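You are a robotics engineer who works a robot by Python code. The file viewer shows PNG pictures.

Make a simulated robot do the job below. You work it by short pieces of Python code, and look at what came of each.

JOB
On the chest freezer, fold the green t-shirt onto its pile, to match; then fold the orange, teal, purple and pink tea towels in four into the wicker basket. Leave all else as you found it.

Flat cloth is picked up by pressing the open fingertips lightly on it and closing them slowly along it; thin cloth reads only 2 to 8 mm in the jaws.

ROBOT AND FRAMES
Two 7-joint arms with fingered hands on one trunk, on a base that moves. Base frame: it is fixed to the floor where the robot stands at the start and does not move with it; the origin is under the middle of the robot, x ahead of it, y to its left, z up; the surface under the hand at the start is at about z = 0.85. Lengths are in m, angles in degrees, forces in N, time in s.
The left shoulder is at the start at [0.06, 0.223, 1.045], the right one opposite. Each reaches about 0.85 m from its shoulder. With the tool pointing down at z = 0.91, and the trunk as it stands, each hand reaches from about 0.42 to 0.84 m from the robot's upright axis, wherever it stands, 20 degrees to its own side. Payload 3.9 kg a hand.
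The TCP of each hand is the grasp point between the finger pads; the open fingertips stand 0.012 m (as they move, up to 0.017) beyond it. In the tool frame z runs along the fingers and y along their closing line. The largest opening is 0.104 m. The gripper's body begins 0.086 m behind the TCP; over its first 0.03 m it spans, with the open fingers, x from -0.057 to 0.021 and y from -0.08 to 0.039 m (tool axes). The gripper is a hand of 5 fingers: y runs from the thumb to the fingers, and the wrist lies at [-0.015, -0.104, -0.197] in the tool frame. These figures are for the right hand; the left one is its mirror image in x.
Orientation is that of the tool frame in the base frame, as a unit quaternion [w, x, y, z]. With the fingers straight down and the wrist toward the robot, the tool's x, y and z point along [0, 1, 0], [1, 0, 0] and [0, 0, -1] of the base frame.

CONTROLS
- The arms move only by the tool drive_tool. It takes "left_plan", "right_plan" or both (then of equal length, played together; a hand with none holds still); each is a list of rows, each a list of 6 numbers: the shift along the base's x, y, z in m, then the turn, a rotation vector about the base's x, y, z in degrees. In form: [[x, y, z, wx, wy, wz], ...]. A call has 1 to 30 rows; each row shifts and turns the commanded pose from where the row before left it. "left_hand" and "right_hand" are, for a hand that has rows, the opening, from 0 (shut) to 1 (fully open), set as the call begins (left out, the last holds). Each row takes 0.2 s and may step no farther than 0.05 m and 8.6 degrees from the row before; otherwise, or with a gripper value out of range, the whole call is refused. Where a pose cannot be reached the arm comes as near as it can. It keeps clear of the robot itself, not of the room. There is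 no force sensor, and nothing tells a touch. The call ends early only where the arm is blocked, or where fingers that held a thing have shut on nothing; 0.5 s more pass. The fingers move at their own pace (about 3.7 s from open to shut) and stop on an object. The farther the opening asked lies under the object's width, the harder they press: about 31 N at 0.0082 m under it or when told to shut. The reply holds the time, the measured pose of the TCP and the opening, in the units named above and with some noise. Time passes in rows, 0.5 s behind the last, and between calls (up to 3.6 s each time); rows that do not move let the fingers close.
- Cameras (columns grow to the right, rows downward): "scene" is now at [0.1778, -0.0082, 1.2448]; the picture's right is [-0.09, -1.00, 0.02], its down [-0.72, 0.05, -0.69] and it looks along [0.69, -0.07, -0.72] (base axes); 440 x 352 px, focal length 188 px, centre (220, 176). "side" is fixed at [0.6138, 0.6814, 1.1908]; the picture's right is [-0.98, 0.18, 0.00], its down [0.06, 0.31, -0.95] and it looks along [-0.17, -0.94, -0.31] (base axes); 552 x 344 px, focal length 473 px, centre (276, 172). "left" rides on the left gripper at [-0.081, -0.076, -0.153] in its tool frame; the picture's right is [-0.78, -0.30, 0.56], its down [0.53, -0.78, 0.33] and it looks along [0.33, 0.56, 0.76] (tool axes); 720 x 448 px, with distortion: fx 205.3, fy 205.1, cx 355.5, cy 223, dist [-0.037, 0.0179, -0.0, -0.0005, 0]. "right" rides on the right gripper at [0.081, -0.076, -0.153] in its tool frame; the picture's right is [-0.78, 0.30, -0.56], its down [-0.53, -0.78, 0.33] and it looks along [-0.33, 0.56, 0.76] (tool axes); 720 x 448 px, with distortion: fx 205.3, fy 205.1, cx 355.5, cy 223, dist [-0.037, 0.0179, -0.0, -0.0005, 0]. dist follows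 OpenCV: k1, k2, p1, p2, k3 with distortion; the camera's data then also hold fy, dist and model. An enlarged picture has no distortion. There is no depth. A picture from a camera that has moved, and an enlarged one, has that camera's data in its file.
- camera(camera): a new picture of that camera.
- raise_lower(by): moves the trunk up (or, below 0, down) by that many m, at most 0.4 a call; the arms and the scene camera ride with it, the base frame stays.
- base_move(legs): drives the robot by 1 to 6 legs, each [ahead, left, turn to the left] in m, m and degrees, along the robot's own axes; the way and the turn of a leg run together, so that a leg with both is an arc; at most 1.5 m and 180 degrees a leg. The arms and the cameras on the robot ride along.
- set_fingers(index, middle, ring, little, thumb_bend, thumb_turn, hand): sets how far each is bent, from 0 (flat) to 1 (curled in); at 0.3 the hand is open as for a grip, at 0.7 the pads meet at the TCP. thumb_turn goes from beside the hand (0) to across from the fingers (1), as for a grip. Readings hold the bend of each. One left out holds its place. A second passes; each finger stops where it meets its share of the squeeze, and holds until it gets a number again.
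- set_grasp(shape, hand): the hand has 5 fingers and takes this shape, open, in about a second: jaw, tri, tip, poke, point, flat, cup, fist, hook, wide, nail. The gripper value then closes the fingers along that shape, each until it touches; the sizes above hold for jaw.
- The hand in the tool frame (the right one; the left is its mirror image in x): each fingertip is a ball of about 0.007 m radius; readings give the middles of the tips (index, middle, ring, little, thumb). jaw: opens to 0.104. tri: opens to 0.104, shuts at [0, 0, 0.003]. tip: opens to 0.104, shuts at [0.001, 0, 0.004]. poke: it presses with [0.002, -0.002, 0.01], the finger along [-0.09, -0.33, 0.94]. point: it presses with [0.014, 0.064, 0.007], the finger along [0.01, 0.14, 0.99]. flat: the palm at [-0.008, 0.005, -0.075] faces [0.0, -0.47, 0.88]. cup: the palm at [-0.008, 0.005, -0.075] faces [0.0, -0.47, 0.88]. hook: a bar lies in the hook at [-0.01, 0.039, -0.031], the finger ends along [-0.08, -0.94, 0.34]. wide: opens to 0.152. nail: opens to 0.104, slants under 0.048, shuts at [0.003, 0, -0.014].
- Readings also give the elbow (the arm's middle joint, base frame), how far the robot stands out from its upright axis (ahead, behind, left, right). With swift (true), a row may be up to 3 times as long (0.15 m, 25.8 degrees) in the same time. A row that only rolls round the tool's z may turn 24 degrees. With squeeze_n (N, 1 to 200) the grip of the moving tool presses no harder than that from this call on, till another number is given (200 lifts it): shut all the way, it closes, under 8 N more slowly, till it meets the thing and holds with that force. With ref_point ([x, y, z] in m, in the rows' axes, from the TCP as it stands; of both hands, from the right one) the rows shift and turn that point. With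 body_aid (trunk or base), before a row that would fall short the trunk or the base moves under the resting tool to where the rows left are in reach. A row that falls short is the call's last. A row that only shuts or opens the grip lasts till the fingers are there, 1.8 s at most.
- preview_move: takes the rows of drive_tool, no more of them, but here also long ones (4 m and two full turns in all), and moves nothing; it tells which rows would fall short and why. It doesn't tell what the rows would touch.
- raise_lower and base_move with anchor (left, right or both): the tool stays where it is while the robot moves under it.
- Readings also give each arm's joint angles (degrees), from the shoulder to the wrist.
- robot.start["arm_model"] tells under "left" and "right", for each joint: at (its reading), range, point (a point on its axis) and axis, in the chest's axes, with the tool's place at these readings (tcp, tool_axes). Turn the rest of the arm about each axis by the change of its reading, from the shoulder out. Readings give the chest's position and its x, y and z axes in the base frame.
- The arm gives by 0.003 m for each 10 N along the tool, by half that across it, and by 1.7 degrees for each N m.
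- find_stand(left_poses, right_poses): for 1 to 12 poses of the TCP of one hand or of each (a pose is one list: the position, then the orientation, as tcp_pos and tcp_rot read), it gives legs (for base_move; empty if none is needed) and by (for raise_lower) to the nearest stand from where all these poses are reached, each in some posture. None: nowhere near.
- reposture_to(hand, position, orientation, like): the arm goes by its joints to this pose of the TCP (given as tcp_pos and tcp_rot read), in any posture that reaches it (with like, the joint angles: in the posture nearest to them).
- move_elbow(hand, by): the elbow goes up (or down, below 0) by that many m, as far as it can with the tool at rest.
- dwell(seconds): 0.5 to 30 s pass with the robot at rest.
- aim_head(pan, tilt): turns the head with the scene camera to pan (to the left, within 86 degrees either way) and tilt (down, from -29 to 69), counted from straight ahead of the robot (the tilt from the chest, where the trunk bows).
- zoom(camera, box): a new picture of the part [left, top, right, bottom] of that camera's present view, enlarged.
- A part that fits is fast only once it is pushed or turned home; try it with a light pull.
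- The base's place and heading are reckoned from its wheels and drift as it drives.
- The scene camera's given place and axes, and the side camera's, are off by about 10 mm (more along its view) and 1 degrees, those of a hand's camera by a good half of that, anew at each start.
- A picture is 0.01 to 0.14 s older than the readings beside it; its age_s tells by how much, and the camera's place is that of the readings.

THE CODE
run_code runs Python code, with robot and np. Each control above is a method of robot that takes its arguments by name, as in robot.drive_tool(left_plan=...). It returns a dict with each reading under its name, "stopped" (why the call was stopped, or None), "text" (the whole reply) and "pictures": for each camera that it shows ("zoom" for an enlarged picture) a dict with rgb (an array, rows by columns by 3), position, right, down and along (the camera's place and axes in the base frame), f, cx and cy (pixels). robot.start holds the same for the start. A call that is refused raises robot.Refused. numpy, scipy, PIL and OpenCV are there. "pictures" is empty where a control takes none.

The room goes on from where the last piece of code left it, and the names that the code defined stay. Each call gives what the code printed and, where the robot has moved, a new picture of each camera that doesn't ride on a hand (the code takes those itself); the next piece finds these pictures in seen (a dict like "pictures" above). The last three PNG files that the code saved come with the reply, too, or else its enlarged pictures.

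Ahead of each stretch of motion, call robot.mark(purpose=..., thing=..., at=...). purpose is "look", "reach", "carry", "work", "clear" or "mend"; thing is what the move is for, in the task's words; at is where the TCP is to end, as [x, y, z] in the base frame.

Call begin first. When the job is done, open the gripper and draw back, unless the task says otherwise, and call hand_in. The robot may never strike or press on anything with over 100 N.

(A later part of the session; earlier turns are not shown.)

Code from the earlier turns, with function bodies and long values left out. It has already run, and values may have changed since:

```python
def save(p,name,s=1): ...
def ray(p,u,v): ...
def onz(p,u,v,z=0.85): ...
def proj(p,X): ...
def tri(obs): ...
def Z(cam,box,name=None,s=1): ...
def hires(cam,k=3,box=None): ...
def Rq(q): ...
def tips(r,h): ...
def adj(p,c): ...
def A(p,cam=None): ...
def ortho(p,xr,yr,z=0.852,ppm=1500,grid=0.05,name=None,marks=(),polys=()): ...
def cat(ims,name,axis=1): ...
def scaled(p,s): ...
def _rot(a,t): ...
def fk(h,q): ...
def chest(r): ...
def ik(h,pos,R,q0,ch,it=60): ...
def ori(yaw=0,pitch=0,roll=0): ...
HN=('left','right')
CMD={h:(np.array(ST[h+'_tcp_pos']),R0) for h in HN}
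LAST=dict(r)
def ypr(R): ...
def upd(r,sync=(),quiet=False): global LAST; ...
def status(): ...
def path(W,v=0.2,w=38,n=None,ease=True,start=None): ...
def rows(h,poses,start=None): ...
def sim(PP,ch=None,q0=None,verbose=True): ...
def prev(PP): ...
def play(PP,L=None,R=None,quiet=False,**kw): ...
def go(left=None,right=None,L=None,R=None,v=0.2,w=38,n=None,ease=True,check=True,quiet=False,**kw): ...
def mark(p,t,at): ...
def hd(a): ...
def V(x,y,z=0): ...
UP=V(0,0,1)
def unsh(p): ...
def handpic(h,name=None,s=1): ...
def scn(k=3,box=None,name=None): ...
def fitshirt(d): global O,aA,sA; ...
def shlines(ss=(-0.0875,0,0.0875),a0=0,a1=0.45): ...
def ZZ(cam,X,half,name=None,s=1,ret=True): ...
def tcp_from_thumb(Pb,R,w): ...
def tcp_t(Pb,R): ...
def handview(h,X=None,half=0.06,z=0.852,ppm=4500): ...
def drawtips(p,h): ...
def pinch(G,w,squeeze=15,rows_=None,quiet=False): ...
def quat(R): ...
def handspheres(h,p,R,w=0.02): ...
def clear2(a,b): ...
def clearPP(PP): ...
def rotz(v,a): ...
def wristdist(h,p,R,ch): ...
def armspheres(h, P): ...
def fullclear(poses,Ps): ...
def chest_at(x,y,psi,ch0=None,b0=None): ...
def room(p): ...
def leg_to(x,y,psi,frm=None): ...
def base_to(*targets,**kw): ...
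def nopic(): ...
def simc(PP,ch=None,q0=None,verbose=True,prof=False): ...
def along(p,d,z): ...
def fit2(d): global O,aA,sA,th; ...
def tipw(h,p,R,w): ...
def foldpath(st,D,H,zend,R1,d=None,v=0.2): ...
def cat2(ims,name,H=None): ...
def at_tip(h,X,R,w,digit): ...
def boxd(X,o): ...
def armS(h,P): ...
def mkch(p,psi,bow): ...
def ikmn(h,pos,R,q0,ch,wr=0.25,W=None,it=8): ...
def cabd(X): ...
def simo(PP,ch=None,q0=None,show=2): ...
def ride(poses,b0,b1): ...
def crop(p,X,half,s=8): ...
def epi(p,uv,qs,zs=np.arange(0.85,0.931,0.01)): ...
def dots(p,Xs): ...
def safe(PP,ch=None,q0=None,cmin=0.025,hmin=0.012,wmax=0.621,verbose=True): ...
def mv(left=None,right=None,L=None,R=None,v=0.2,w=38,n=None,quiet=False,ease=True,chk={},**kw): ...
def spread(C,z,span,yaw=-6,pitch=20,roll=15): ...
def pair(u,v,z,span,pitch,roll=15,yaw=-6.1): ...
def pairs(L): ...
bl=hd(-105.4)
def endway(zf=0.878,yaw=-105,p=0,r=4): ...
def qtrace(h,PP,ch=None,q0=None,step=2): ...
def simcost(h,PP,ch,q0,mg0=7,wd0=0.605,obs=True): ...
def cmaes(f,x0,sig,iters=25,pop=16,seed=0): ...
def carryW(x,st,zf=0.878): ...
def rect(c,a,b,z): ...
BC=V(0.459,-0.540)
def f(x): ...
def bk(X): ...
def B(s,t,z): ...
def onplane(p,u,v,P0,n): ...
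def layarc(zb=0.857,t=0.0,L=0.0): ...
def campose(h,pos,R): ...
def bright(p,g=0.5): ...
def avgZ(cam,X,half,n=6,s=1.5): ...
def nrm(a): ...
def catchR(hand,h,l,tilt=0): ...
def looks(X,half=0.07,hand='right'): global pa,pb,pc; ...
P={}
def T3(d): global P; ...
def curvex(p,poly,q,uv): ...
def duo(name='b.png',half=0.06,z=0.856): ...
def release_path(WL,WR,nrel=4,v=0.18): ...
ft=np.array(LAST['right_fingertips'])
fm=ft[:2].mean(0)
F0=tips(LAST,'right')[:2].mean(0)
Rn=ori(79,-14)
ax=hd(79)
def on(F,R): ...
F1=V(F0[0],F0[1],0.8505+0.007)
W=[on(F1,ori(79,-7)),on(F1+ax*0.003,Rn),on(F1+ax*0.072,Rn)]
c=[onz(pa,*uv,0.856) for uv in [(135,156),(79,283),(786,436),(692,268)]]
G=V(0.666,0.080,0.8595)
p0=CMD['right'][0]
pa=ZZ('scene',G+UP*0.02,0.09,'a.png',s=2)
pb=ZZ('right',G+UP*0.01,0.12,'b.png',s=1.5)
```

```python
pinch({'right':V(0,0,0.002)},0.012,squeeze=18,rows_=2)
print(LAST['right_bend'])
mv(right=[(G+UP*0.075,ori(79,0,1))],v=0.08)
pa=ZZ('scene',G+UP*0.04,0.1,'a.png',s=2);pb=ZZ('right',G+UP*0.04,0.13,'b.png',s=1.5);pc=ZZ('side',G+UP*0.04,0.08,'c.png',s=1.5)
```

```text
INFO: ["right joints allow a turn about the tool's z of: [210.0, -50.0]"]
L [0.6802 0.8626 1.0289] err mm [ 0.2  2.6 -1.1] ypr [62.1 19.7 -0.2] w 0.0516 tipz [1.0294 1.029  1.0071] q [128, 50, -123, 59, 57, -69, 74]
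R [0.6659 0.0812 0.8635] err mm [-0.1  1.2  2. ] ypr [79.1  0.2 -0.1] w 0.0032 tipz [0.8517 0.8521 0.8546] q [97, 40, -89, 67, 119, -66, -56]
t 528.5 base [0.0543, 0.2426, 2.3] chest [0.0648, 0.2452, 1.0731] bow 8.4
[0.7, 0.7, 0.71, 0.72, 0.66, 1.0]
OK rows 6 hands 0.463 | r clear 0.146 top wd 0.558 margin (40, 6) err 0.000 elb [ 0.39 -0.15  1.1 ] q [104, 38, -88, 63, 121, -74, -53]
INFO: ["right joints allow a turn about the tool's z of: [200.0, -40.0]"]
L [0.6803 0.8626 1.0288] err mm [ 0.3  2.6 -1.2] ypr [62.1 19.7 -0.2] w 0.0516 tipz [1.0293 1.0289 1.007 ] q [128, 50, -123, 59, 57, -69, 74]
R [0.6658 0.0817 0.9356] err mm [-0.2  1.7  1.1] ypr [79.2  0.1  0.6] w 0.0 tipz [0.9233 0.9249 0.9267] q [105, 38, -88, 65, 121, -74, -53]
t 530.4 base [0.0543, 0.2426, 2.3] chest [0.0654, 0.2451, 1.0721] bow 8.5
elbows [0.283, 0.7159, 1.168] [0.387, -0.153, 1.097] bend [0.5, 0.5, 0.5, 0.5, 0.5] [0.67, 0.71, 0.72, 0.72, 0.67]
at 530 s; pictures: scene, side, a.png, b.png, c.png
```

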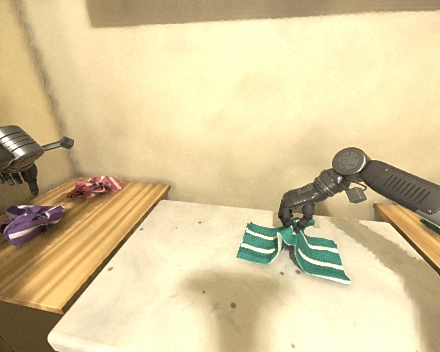

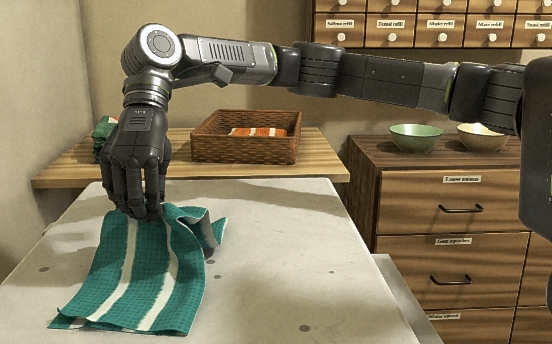

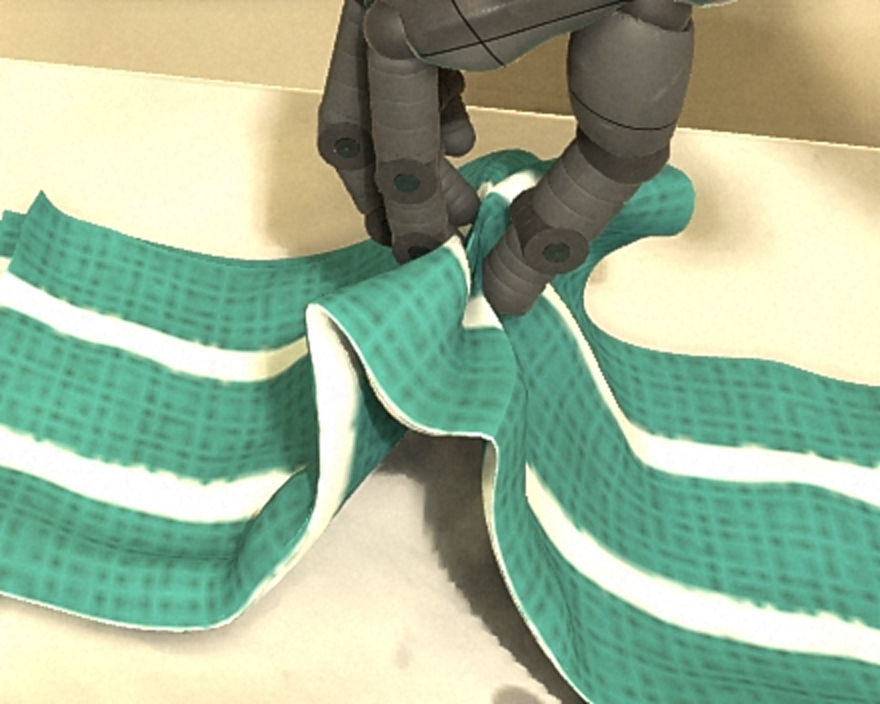

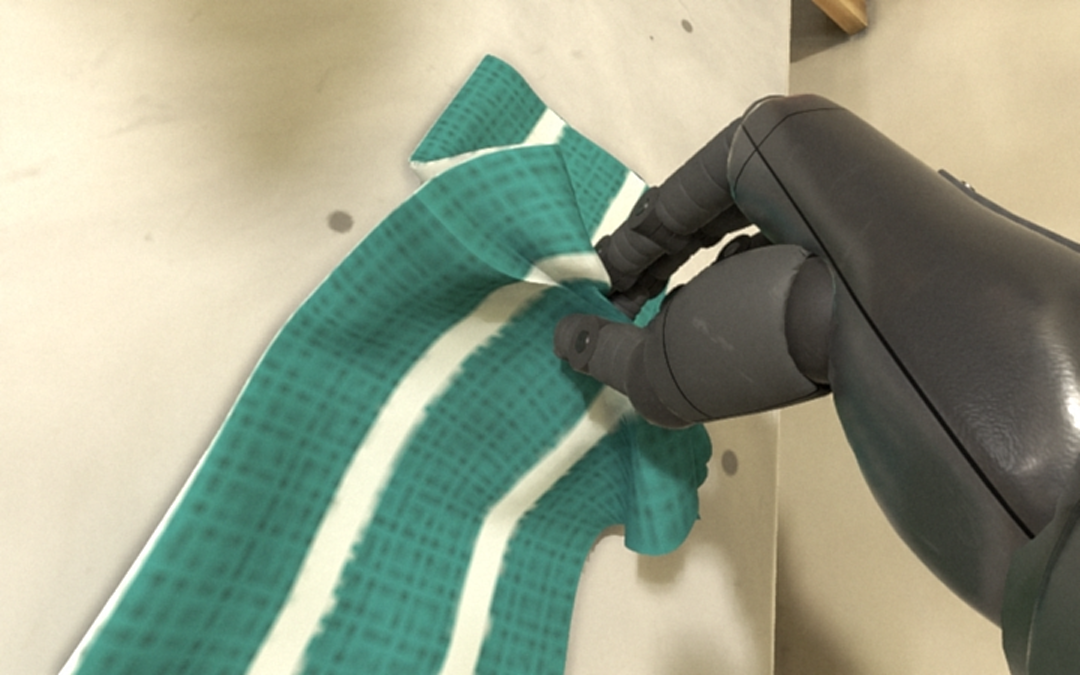

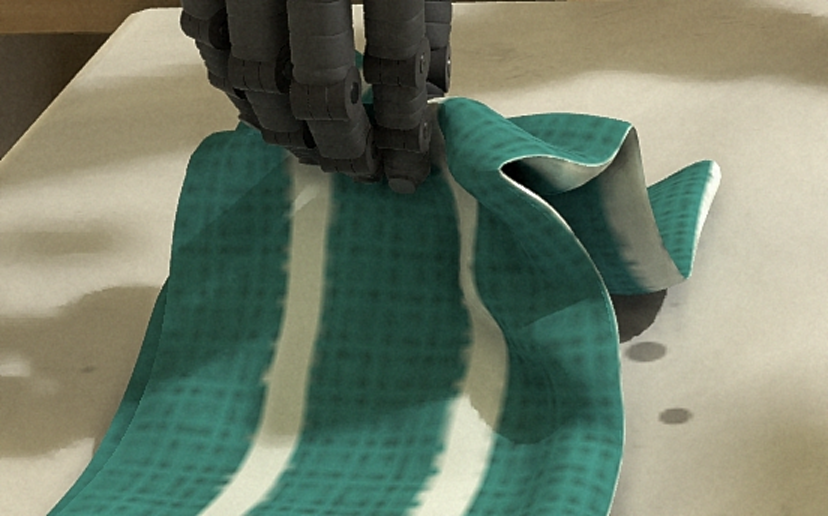

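```python
mark('carry','teal tea towel',B(0.093,0,0.90))
mv(right=[(V(0.666,0.07,1.135),ori(78,3,3))],v=0.13)
b0=LAST['robot x, y, heading'];bt=(0.034,0.135,-22.5)
def basecheck(bt,n=4):
    b0=LAST['robot x, y, heading']
    for f_ in np.linspace(0,1,n+1)[1:]:
        b=tuple(np.array(b0)*(1-f_)+np.array(bt)*f_);st=ride(CMD,b0,b);sv=dict(CMD);CMD.update(st)
        safe({h:[st[h]] for h in HN},ch=chest_at(*b));CMD.update(sv)
    print(st['left'][0],st['right'][0]);return st
basecheck(bt)
pa=ZZ('scene',CMD['right'][0]-UP*0.1,0.14,'a.png',s=2);pc=ZZ('side',CMD['right'][0]-UP*0.1,0.14,'c.png',s=2)
PUR=dict(scene=avgZ('scene',V(0.68,0.94,0.885),0.1,s=2.5),left=avgZ('left',V(0.68,0.94,0.885),0.11,s=1.7));save(PUR['left'],'b.png')
```

```text
OK rows 9 hands 0.443 | r clear 0.181 top wd 0.615 margin (16, 6) err 0.000 elb [ 0.4  -0.08  1.19] q [122, 25, -85, 33, 127, -98, -54]
INFO: ["right joints allow a turn about the tool's z of: [160.0, -10.0]"]
L [0.6804 0.8626 1.0287] err mm [ 0.4  2.6 -1.3] ypr [62.  19.7 -0.2] w 0.0516 tipz [1.0292 1.0288 1.0069] q [128, 50, -123, 59, 57, -69, 74]
R [0.6663 0.0709 1.1365] err mm [0.3 0.9 1.5] ypr [78.1  3.   2.9] w 0.0 tipz [1.1247 1.1256 1.1271] q [122, 25, -83, 34, 126, -98, -53]
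t 533.0 base [0.0543, 0.2426, 2.3] chest [0.0655, 0.2453, 1.0721] bow 8.5
elbows [0.283, 0.7159, 1.168] [0.396, -0.085, 1.192] bend [0.5, 0.5, 0.5, 0.5, 0.5] [0.67, 0.71, 0.72, 0.72, 0.67]
OK rows 1 hands 0.443 | l clear 0.123 rack wd 0.567 margin (23, 3) err 0.000 elb [0.33 0.66 1.17] q [128, 49, -123, 59, 57, -69, 75] | r clear 0.237 top wd 0.615 margin (16, 6) err 0.000 elb [ 0.36 -0.14  1.19] q [122, 25, -84, 33, 126, -98, -53]
OK rows 1 hands 0.443 | l clear 0.178 rack wd 0.567 margin (23, 3) err 0.000 elb [0.37 0.6  1.17] q [128, 49, -123, 59, 57, -69, 75] | r clear 0.243 basket wd 0.615 margin (16, 6) err 0.000 elb [ 0.31 -0.2   1.19] q [122, 25, -84, 33, 126, -98, -53]
OK rows 1 hands 0.443 | l clear 0.173 hand-wall wd 0.567 margin (23, 3) err 0.000 elb [0.41 0.54 1.17] q [128, 49, -123, 59, 57, -69, 75] | r clear 0.236 basket wd 0.615 margin (16, 6) err 0.000 elb [ 0.26 -0.26  1.19] q [122, 25, -84, 33, 126, -98, -53]
OK rows 1 hands 0.443 | l clear 0.128 hand-wall wd 0.567 margin (23, 3) err 0.000 elb [0.44 0.47 1.17] q [128, 49, -123, 59, 57, -69, 75] | r clear 0.213 cab wd 0.615 margin (16, 6) err 0.000 elb [ 0.21 -0.3   1.19] q [122, 25, -84, 33, 126, -98, -53]
[0.861 0.433 1.03 ] [ 0.5169 -0.2783  1.135 ]
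at 535 s; pictures: scene, side, a.png, c.png, b.png
```

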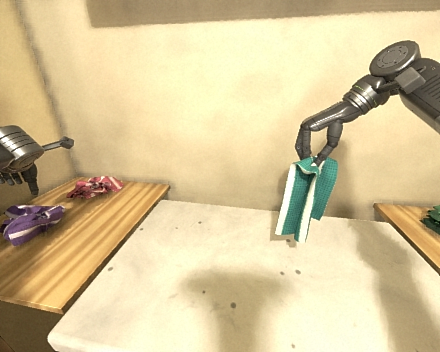

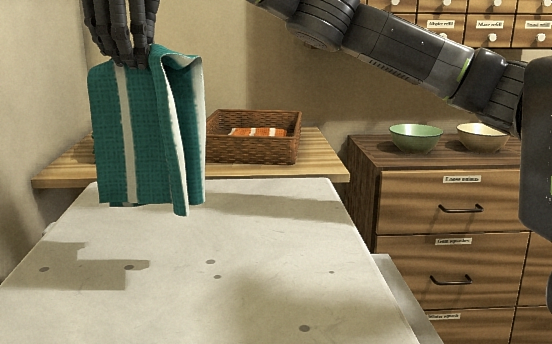

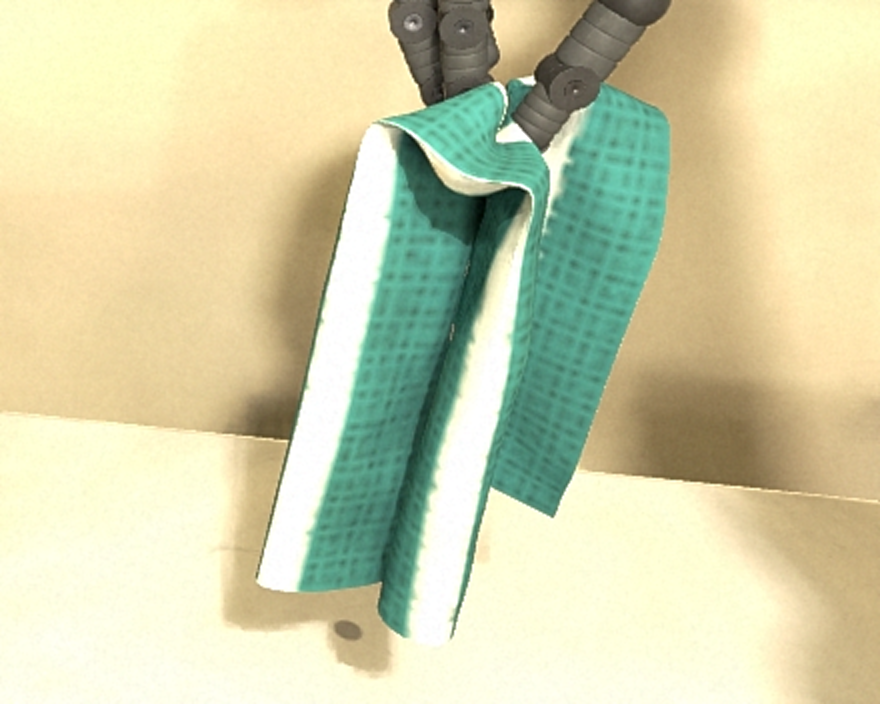

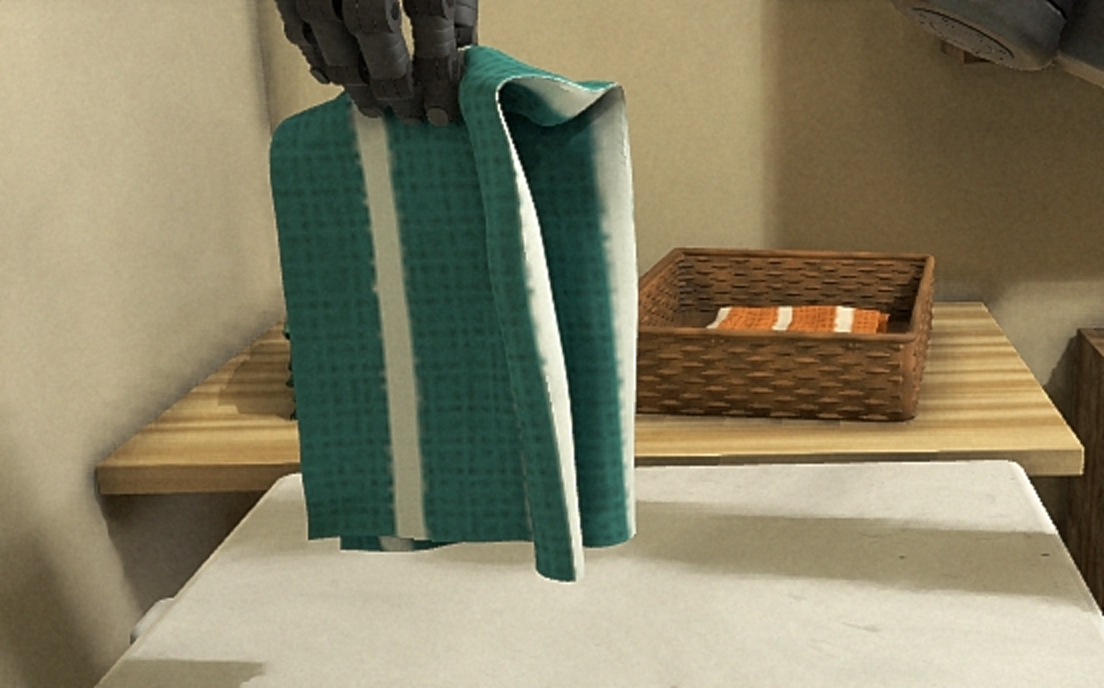

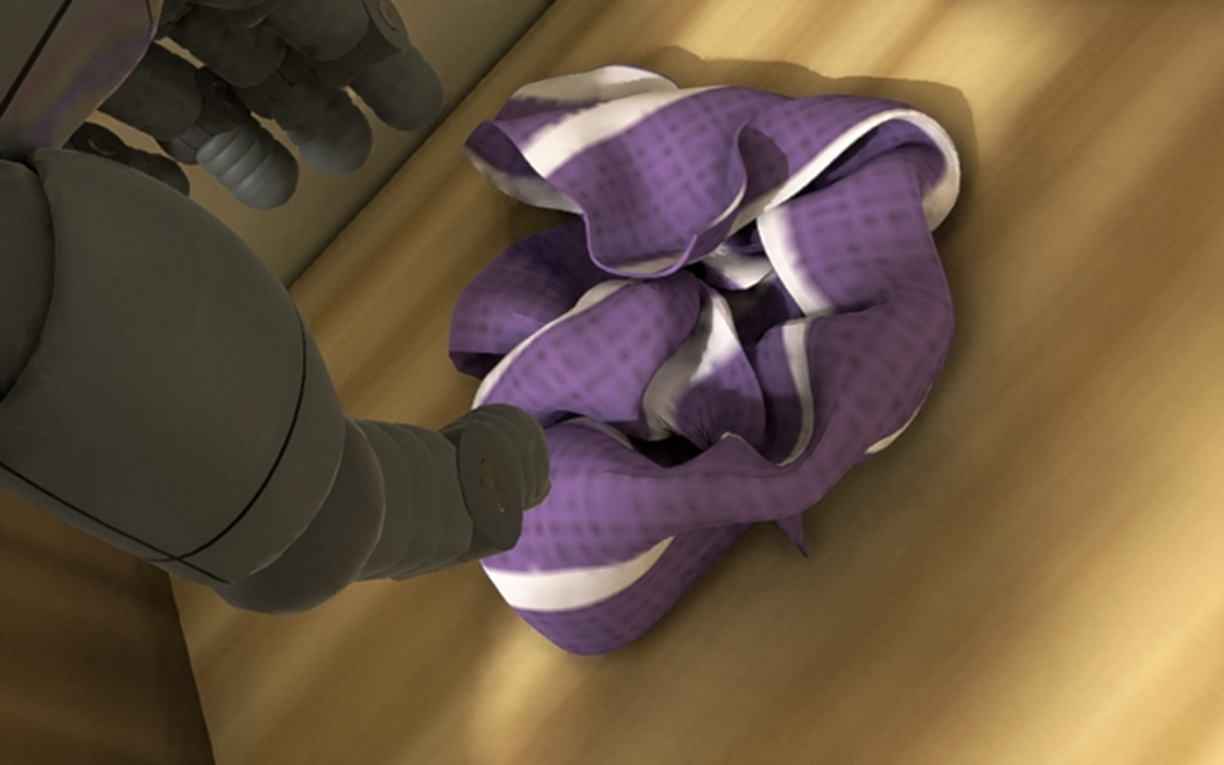

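```python
T3(dict(fn=[(pa,258,582),(pc,582,580)],tn=[(pa,453,636),(pc,634,538)],tf=[(pa,554,517),(pc,340,549)],ftop=[(pa,380,123),(pc,498,85)],ttop=[(pa,535,190),(pc,622,85)]))
for k in P: print(k,CMD['right'][1].inv().apply(P[k]-CMD['right'][0]).round(3))
mark('carry','teal tea towel',B(0.093,0,0.90))
base_to(bt)
p=scn(4,[290,130,440,280]);save(p,'a.png')
im=ortho(p,(0.25,0.7),(-0.78,-0.3),0.92,1800,0.05,'o.png',polys=[rect(BC,0.1525,0.12,0)])
```

```text
fn [0.622 0.139 0.955] [[2.1, -6.5], [4.4, 5.4]]
tn [0.602 0.07  0.947] [[-1.1, 3.6], [-2.0, -2.6]]
tf [ 0.738 -0.03   0.905] [[2.0, -8.4], [5.1, 7.0]]
ftop [0.643 0.118 1.142] [[0.2, -1.6], [0.6, 1.5]]
ttop [0.598 0.081 1.138] [[0.3, -2.2], [0.7, 1.7]]
fn [0.048 0.049 0.185]
tn [ 0.053 -0.024  0.19 ]
tf [-0.103 -0.095  0.22 ]
ftop [ 0.032  0.042 -0.003]
ttop [ 0.069 -0.003  0.   ]
L [0.863  0.4291 1.0292] err mm [0. 0. 0.] ypr [37.  19.8 -0.2] w 0.0516 tipz [1.0297 1.0293 1.0074] q [128, 50, -123, 59, 57, -69, 74]
R [ 0.514  -0.2823  1.1359] err mm [0. 0. 0.] ypr [53.1  3.2  2.9] w 0.0 tipz [1.1241 1.1243 1.1251] q [122, 25, -83, 34, 126, -98, -53]
t 536.9 base [0.0325, 0.1335, -22.4] chest [0.0445, 0.1302, 1.0721] bow 8.5
at 538 s; pictures: scene, side, a.png, o.png
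```

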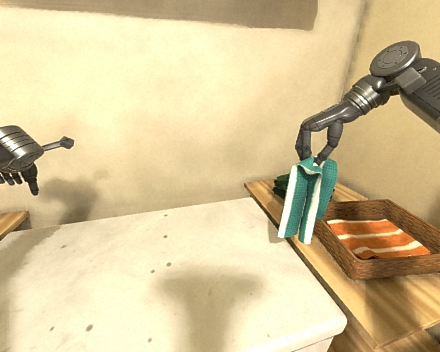

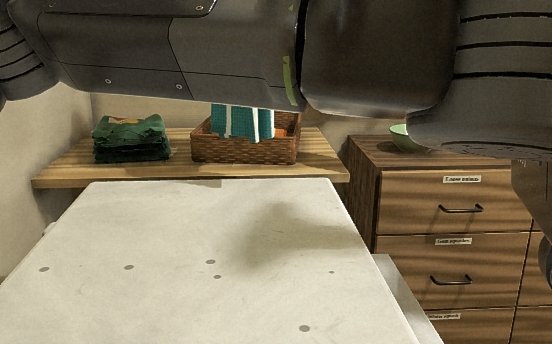

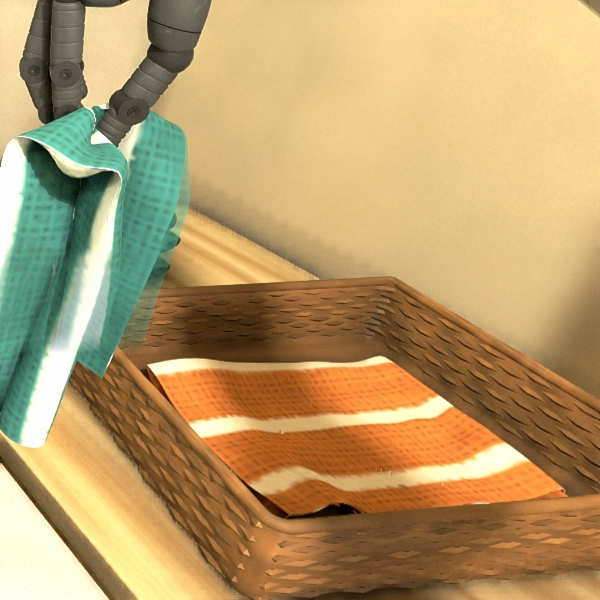

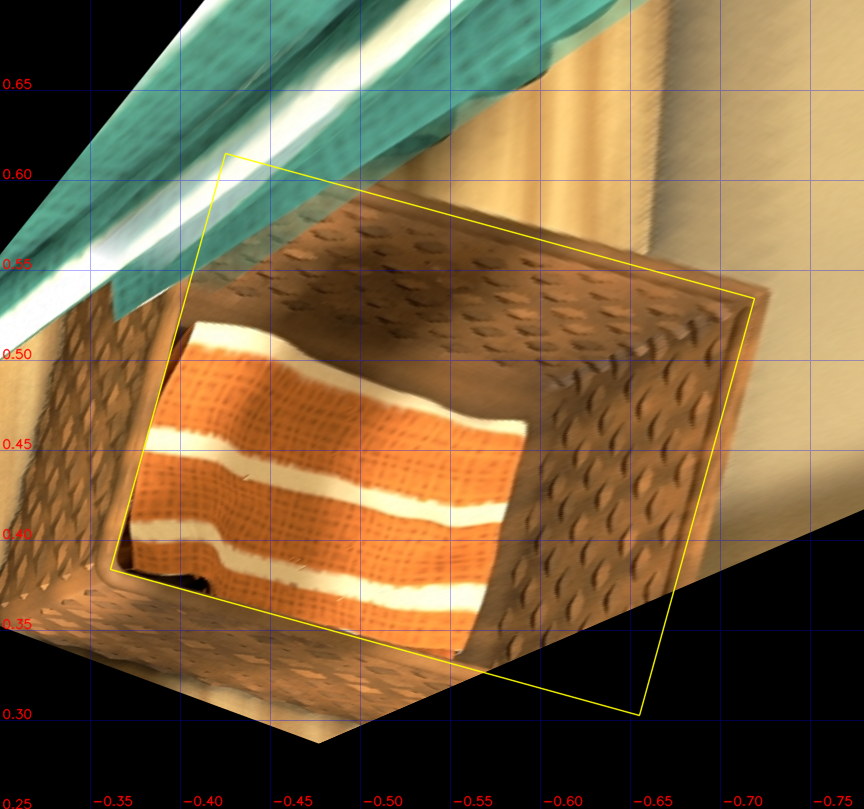

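```python
def rimW(x,st,zb=0.872,send=0.08,L=0.19):
    y0=ypr(st[1])[0];p0=st[0];d=L-0.19
    A_=B(-0.21,x[6],1.088+d);ya=-105+x[7]
    W=[(p0+(A_-p0)*f+V(x[k],x[k+1],0),ori(y0+(ya-y0)*f,x[4]*f,x[5]*f)) for f,k in ((0.33,0),(0.66,2))]
    return W+[(A_,ori(ya,x[4],x[5])),(B(-0.14,x[6]/2,1.075+d),ori((ya-105)/2,x[4]*.8,2+x[5]*.7)),(B(-0.07,0,1.04+d),ori(-104,-4,5)),(B(0,0,0.985+d/2),ori(-105,-4,4)),(B(0.05,0,0.938),ori(-105,-2,4)),(B(send,0,zb+0.031),ori(-105,5,4))]
ch=chest(LAST);q0=LAST['right_joint angles']
def f(x):
    PP=path({'right':rimW(x,CMD['right'])},n=30)['right'][::2]
    c,q=simcost('right',PP,ch,q0,mg0=4,wd0=0.612)
    P=np.array([p[0] for p in PP]);sA=max(0,max((w[0]-BC)@bl for w in rimW(x,CMD['right'])[:2])+0.235)
    return c+np.linalg.norm(np.diff(P,axis=0),axis=1).sum()+5e-4*(x[4:6]**2).sum()+300*x[6]**2+1e-3*x[7]**2+30*sA
best=cmaes(f,[0.0,0.02,0.0,0.02,-3,8,0,12],[.02,.02,.02,.02,4,4,.005,5],iters=25);print(best[0],best[1].round(3))
W=rimW(best[1],CMD['right']);PP=path({'right':W},v=0.13,w=34);qtrace('right',PP);safe(PP);print([bk(w[0]) for w in W])
```

```text
0.40653702955124366 [-0.002  0.001  0.001  0.008  0.137  0.633 -0.001  0.686]
1 [ 0.513 -0.286  1.133] [43.  2.  3.] [123, 31, -85, 45, 124, -90, -41] e 0.0 0.0 elb [ 0.18 -0.33  1.19] wd 0.596
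3 [ 0.512 -0.291  1.129] [30.  1.  2.] [125, 36, -89, 57, 118, -82, -25] e 0.0 0.0 elb [ 0.16 -0.35  1.19] wd 0.573
5 [ 0.512 -0.295  1.125] [16.  1.  1.] [128, 39, -93, 65, 112, -76, -9] e 0.0 0.0 elb [ 0.14 -0.36  1.2 ] wd 0.552
7 [ 0.512 -0.299  1.121] [3. 0. 0.] [131, 39, -98, 71, 105, -73, 8] e 0.0 0.0 elb [ 0.13 -0.36  1.21] wd 0.535
9 [ 0.512 -0.302  1.116] [-11.   0.   0.] [134, 39, -102, 75, 98, -73, 25] e 0.0 0.0 elb [ 0.12 -0.35  1.22] wd 0.523
11 [ 0.513 -0.305  1.112] [-24.   0.   0.] [136, 37, -106, 77, 93, -75, 42] e 0.0 0.0 elb [ 0.13 -0.34  1.23] wd 0.517
13 [ 0.515 -0.307  1.108] [-38.   0.   0.] [137, 34, -109, 77, 90, -79, 56] e 0.0 0.0 elb [ 0.14 -0.33  1.24] wd 0.517
15 [ 0.515 -0.311  1.104] [-51.   0.   0.] [138, 30, -112, 75, 88, -84, 69] e 0.0 0.0 elb [ 0.15 -0.32  1.25] wd 0.523
17 [ 0.515 -0.315  1.1  ] [-65.   0.   0.] [138, 26, -115, 72, 88, -90, 80] e 0.0 0.0 elb [ 0.17 -0.3   1.25] wd 0.534
19 [ 0.515 -0.32   1.097] [-78.   0.   1.] [137, 22, -117, 66, 89, -96, 90] e 0.0 0.0 elb [ 0.18 -0.28  1.25] wd 0.55
21 [ 0.515 -0.327  1.093] [-92.   0.   1.] [135, 17, -119, 58, 90, -102, 98] e 0.0 0.0 elb [ 0.2  -0.27  1.25] wd 0.57
23 [ 0.514 -0.339  1.087] [-104.    0.    1.] [132, 14, -120, 49, 91, -107, 103] e 0.0 0.0 elb [ 0.22 -0.25  1.24] wd 0.59
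25 [ 0.5   -0.389  1.079] [-105.    0.    2.] [132, 19, -122, 52, 89, -103, 101] e 0.0 0.0 elb [ 0.21 -0.28  1.23] wd 0.585
27 [ 0.487 -0.438  1.061] [-104.   -2.    4.] [131, 26, -123, 53, 88, -98, 99] e 0.0 0.0 elb [ 0.19 -0.31  1.22] wd 0.582
29 [ 0.475 -0.481  1.035] [-104.   -4.    5.] [129, 31, -123, 53, 87, -93, 96] e 0.0 0.0 elb [ 0.17 -0.33  1.21] wd 0.582
31 [ 0.465 -0.52   1.003] [-105.   -4.    4.] [126, 33, -124, 49, 86, -89, 93] e 0.0 0.0 elb [ 0.17 -0.34  1.19] wd 0.589
33 [ 0.454 -0.558  0.969] [-105.   -3.    4.] [122, 35, -125, 45, 85, -84, 90] e 0.0 0.0 elb [ 0.17 -0.35  1.17] wd 0.597
35 [ 0.444 -0.593  0.933] [-105.   -1.    4.] [117, 36, -126, 42, 83, -79, 89] e 0.0 0.0 elb [ 0.17 -0.36  1.14] wd 0.603
37 [ 0.438 -0.617  0.903] [-105.    5.    4.] [114, 36, -129, 42, 78, -74, 93] e 0.0 0.0 elb [ 0.17 -0.36  1.13] wd 0.602
OK rows 38 hands 0.426 | r clear 0.112 basket wd 0.609 margin (7, 6) err 0.000 elb [ 0.17 -0.36  1.13] q [114, 36, -129, 42, 78, -74, 93]
[array([-0.246, -0.013,  1.12 ]), array([-0.236, -0.007,  1.104]), array([-0.21 , -0.001,  1.088]), array([-0.14 , -0.   ,  1.075]), array([-0.07,  0.  ,  1.04]), array([0.   , 0.   , 0.985]), array([ 0.05 , -0.   ,  0.938]), array([0.08 , 0.   , 0.903])]
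at 538 s; pictures: none, as the robot has not moved
```

```python
W=[(B(-0.255,-0.013,1.13),ori(0,0,1)),(B(-0.25,-0.006,1.122),ori(-52,0,1)),(B(-0.235,0,1.10),ori(-100,0,2)),(B(-0.2,0.002,1.085),ori(-104,0,2))]+rimW(best[1],CMD['right'])[3:]
mv(right=W[:6],v=0.12,w=34)
pa=ZZ('scene',B(-0.08,0,0.97),0.15,'a.png',s=2);pb=handpic('right');save(pb,'b.png');pc=ZZ('side',B(-0.12,0,0.93),0.1,'c.png',s=1.5)
```

```text
OK rows 31 hands 0.425 | r clear 0.165 cab wd 0.609 margin (9, 6) err 0.000 elb [ 0.17 -0.33  1.21] q [130, 30, -124, 53, 88, -93, 97]
INFO: ["right joints allow a turn about the tool's z of: [20.0, -140.0]"]
INFO: ["right joints allow a turn about the tool's z of: [20.0, -140.0]"]
L [0.863  0.4292 1.0289] err mm [ 0.   0.1 -0.3] ypr [37.  19.7 -0.2] w 0.0516 tipz [1.0293 1.029  1.0072] q [128, 50, -123, 59, 57, -69, 74]
R [ 0.4778 -0.4716  1.0398] err mm [ 0.2  0.9 -0.2] ypr [-103.8   -3.8    4.6] w 0.0 tipz [1.0306 1.0259 1.03  ] q [130, 31, -122, 54, 86, -95, 97]
t 549.3 base [0.0324, 0.1335, -22.4] chest [0.0446, 0.1302, 1.0721] bow 8.5
elbows [0.441, 0.465, 1.168] [0.169, -0.328, 1.209] bend [0.5, 0.5, 0.5, 0.5, 0.5] [0.69, 0.7, 0.71, 0.72, 0.7]
at 550 s; pictures: scene, side, a.png, b.png, c.png
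```

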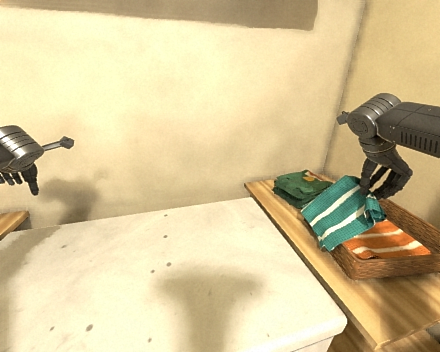

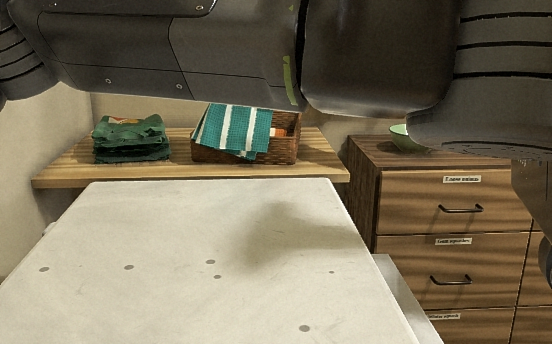

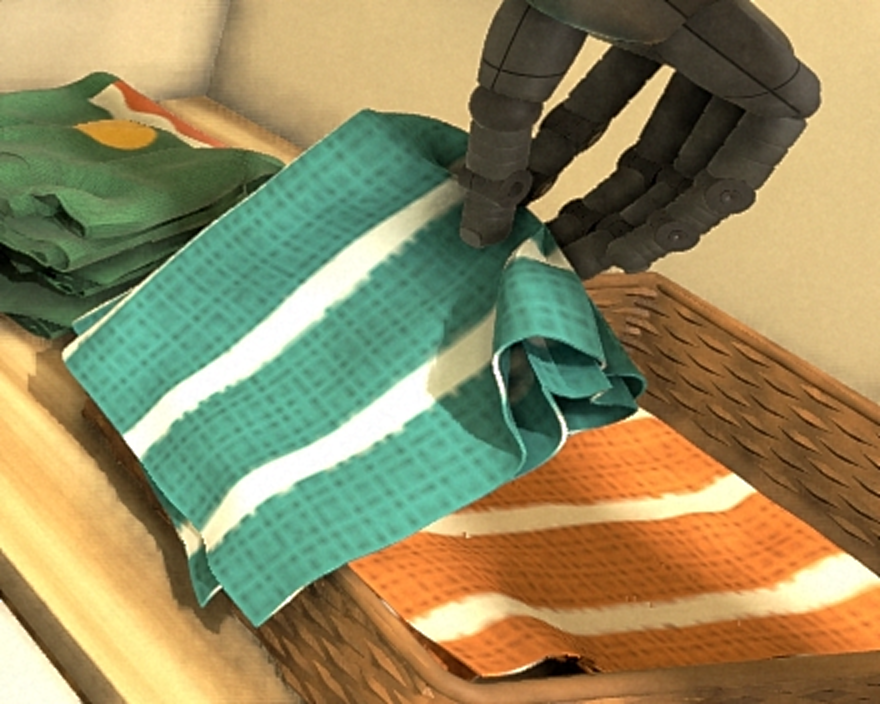

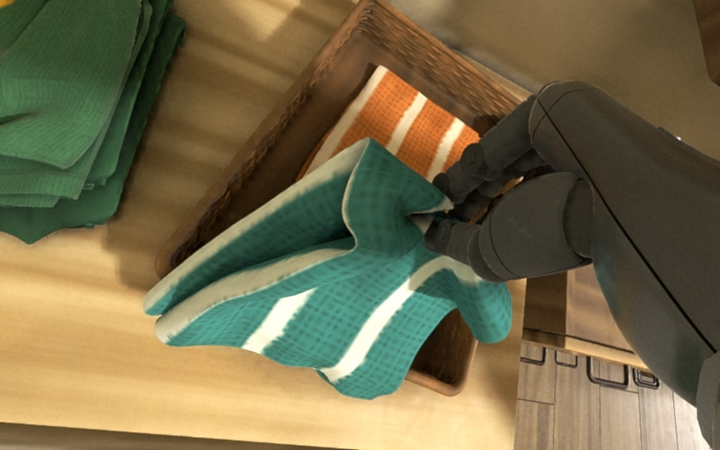

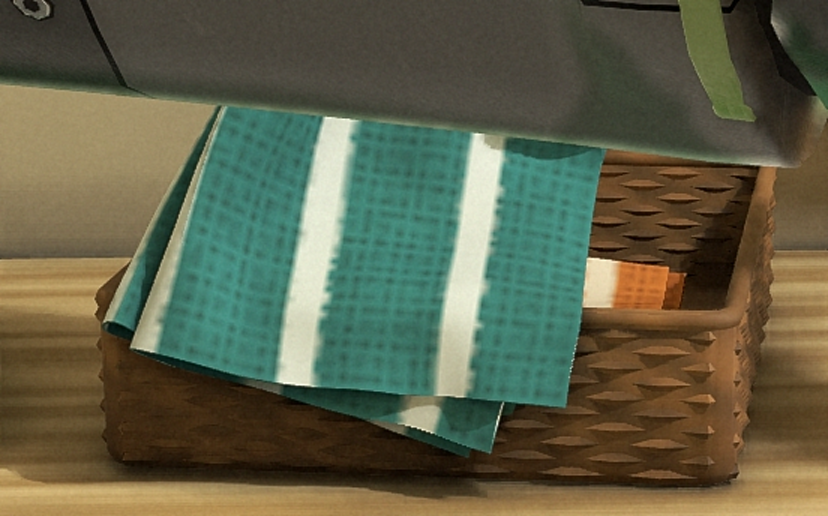

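```python
mv(right=[(B(-0.02,-0.008,1.005),ori(-99,-6,0)),(B(0.025,-0.012,0.965),ori(-96,-6,-1))],v=0.09)
pa=ZZ('scene',B(-0.04,0,0.93),0.15,'a.png',s=2);pb=handpic('right');save(pb,'b.png');pc=ZZ('side',B(-0.12,0,0.93),0.1,'c.png',s=1.5)
```

```text
OK rows 8 hands 0.454 | r clear 0.129 cab wd 0.598 margin (21, 6) err 0.000 elb [ 0.16 -0.36  1.16] q [121, 37, -123, 45, 85, -84, 77]
INFO: ["right joints allow a turn about the tool's z of: [20.0, -100.0]"]
L [0.8629 0.4293 1.029 ] err mm [-0.1  0.2 -0.2] ypr [37.  19.7 -0.2] w 0.0516 tipz [1.0294 1.0291 1.0073] q [128, 50, -123, 59, 57, -69, 74]
R [ 0.441  -0.56    0.9651] err mm [0.2 0.9 0.1] ypr [-96.1  -6.2  -0.9] w 0.0 tipz [0.9547 0.9521 0.956 ] q [122, 37, -122, 46, 85, -84, 78]
t 552.0 base [0.0324, 0.1335, -22.4] chest [0.0445, 0.13, 1.072] bow 8.5
elbows [0.441, 0.465, 1.168] [0.156, -0.359, 1.163] bend [0.5, 0.5, 0.5, 0.5, 0.5] [0.69, 0.7, 0.71, 0.72, 0.69]
at 552 s; pictures: scene, side, a.png, b.png, c.png
```

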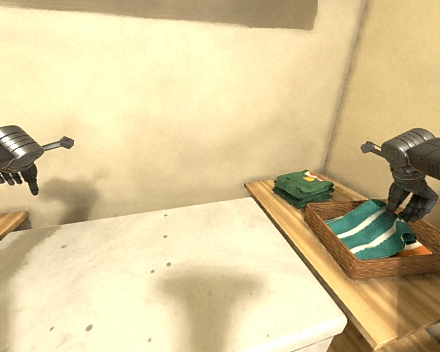

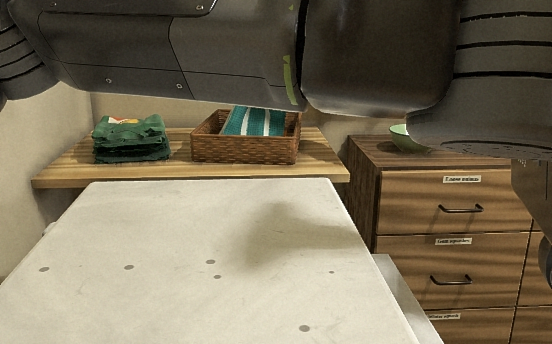

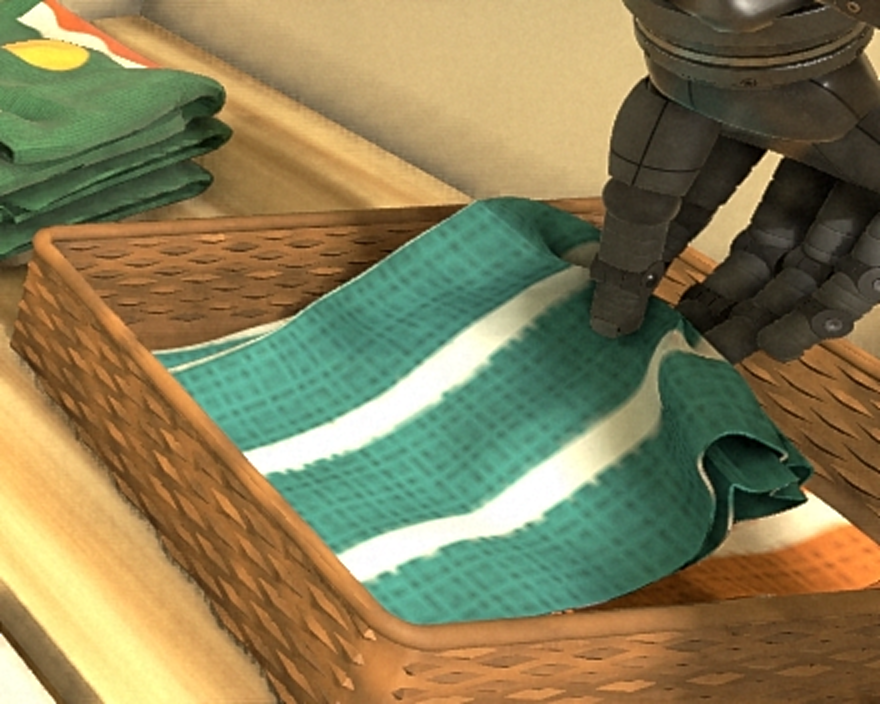

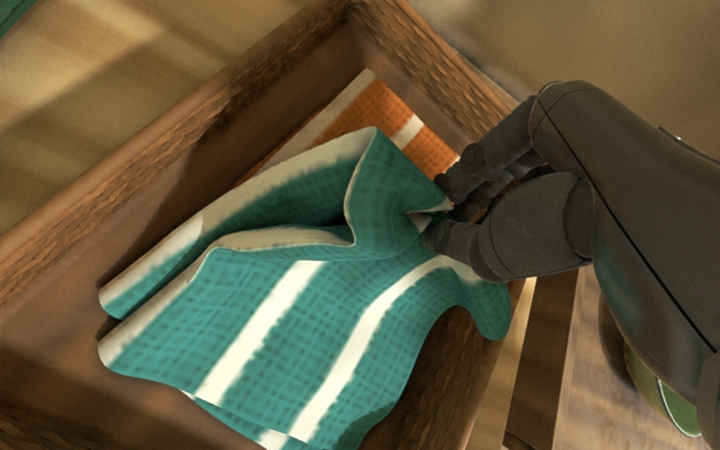

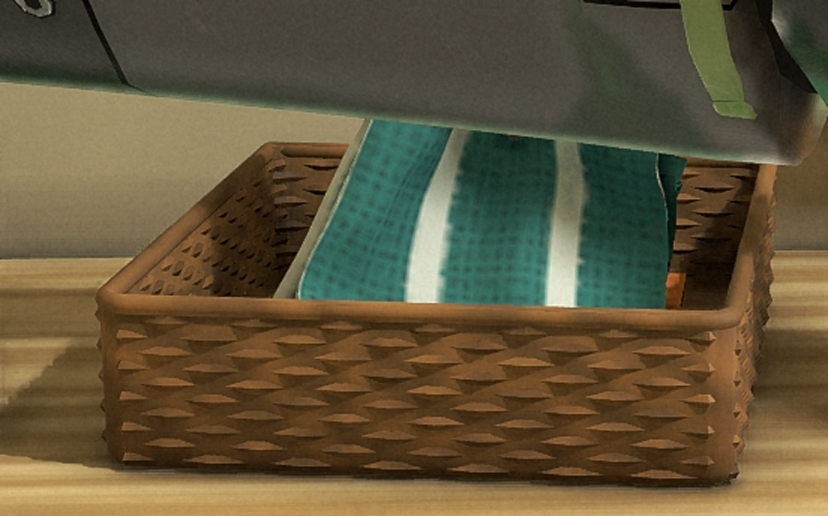

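```python
print([bk(onz(pb,*uv,z)) for uv,z in [((102,362),0.878),((100,305),0.872),((262,440),0.872),((368,70),0.868)]])
ortho(pb,(0.3,0.62),(-0.74,-0.36),0.873,2400,0.05,'o.png',polys=[rect(BC,0.105,0.08,0)]);_=robot.camera(camera='side')
ortho(pb,(0.3,0.62),(-0.74,-0.36),0.873,2400,0.05,'o.png',polys=[rect(BC,0.105,0.08,0)]);
```

```text
[array([-0.118,  0.068,  0.878]), array([-0.101,  0.088,  0.872]), array([-0.119, -0.027,  0.872]), array([0.125, 0.074, 0.868])]
at 552 s; pictures: o.png
```

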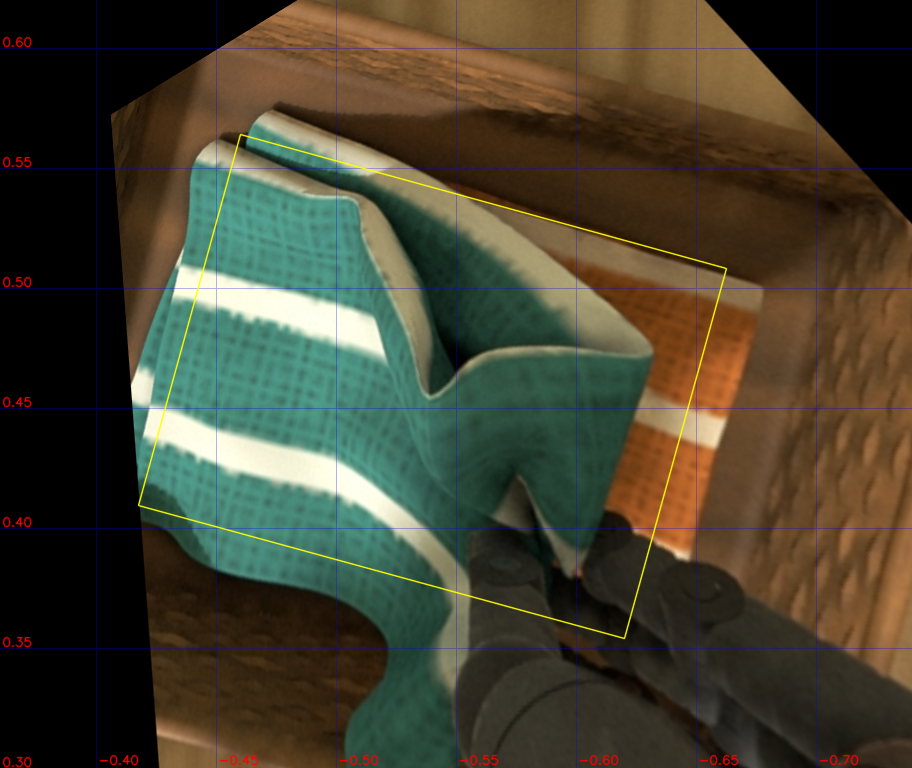

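```python
mv(right=[(B(0.058,-0.007,0.928),ori(-101,-7,1)),(B(0.074,-0.003,0.897),ori(-104,-7,2))],v=0.08)
pa=ZZ('scene',B(0,0,0.9),0.15,'a0.png',s=1.6)
mark('clear','teal tea towel',B(0.03,0,1.03))
p0,R_0=CMD['right']
PP={'right':[CMD['right']]*4}
PP['right']+=path({'right':[(B(0.08,-0.003,0.94),ori(-103,-3,3)),(B(0.03,0,1.03),ori(-85,0,4))]},v=0.14)['right']
assert safe(PP);play(PP,R=0.26)
pa=ZZ('scene',B(0,0,0.9),0.15,'a.png',s=2);pb=handpic('right');save(pb,'b.png')
```

```text
NOT OK rows 7 hands 0.458 | r clear 0.102 cab wd 0.622 margin (13, 4) err 0.000 elb [ 0.19 -0.35  1.11] q [109, 34, -121, 27, 88, -77, 77]
Traceback (most recent call last):
  File "code249", line 1, in <module>
    mv(right=[(B(0.058,-0.007,0.928),ori(-101,-7,1)),(B(0.074,-0.003,0.897),ori(-104,-7,2))],v=0.08)
    ~~^^^^^^^^^^^^^^^^^^^^^^^^^^^^^^^^^^^^^^^^^^^^^^^^^^^^^^^^^^^^^^^^^^^^^^^^^^^^^^^^^^^^^^^^^^^^^^
  File "code154", line 19, in mv
    if not safe(PP,**chk): raise RuntimeError('unsafe')
                           ^^^^^^^^^^^^^^^^^^^^^^^^^^^^
RuntimeError: unsafe
at 552 s; pictures: none, as the robot has not moved
```

```python
mv(right=[(B(0.058,-0.007,0.928),ori(-101,-4,2)),(B(0.074,-0.003,0.897),ori(-104,-1,3))],v=0.08)
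pa=ZZ('scene',B(0,0,0.9),0.15,'a0.png',s=1.6)
mark('clear','teal tea towel',B(0.03,0,1.03))
p0,R_0=CMD['right']
PP={'right':[CMD['right']]*4}
PP['right']+=path({'right':[(B(0.08,-0.003,0.94),ori(-103,1,4)),(B(0.03,0,1.03),ori(-85,0,4))]},v=0.14)['right']
assert safe(PP);play(PP,R=0.26)
pa=ZZ('scene',B(0,0,0.9),0.15,'a.png',s=2);pb=handpic('right');save(pb,'b.png')
```

```text
OK rows 7 hands 0.462 | r clear 0.111 cab wd 0.608 margin (22, 3) err 0.000 elb [ 0.17 -0.36  1.12] q [112, 36, -125, 39, 82, -75, 87]
INFO: ["right joints allow a turn about the tool's z of: [10.0, -100.0]"]
L [0.8627 0.4291 1.0292] err mm [-0.3  0.   0. ] ypr [37.  19.8 -0.2] w 0.0516 tipz [1.0297 1.0293 1.0074] q [128, 50, -123, 60, 57, -69, 74]
R [ 0.437  -0.6085  0.8977] err mm [0.5 2.  0.7] ypr [-103.9   -0.9    3. ] w 0.0 tipz [0.8883 0.8843 0.8872] q [113, 38, -123, 40, 80, -76, 87]
t 553.9 base [0.0324, 0.1335, -22.4] chest [0.0444, 0.1299, 1.072] bow 8.5
elbows [0.441, 0.465, 1.168] [0.166, -0.364, 1.123] bend [0.5, 0.5, 0.5, 0.5, 0.5] [0.69, 0.7, 0.71, 0.72, 0.7]
OK rows 11 hands 0.462 | r clear 0.105 cab wd 0.608 margin (23, 3) err 0.000 elb [ 0.13 -0.36  1.19] q [128, 41, -120, 51, 80, -79, 71]
INFO: ["right joints allow a turn about the tool's z of: [30.0, -90.0]"]
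L [0.8629 0.4292 1.0288] err mm [-0.1  0.1 -0.4] ypr [37.  19.7 -0.2] w 0.0516 tipz [1.0292 1.0289 1.0071] q [128, 50, -123, 59, 57, -69, 74]
R [ 0.4515 -0.567   1.0304] err mm [0.5 1.9 0.4] ypr [-84.8   0.1   4. ] w 0.0287 tipz [1.0205 1.0181 1.021 ] q [128, 41, -120, 52, 79, -80, 72]
t 557.3 base [0.0324, 0.1335, -22.4] chest [0.0442, 0.1302, 1.0723] bow 8.5
at 557 s; pictures: scene, side, a0.png, a.png, b.png
```

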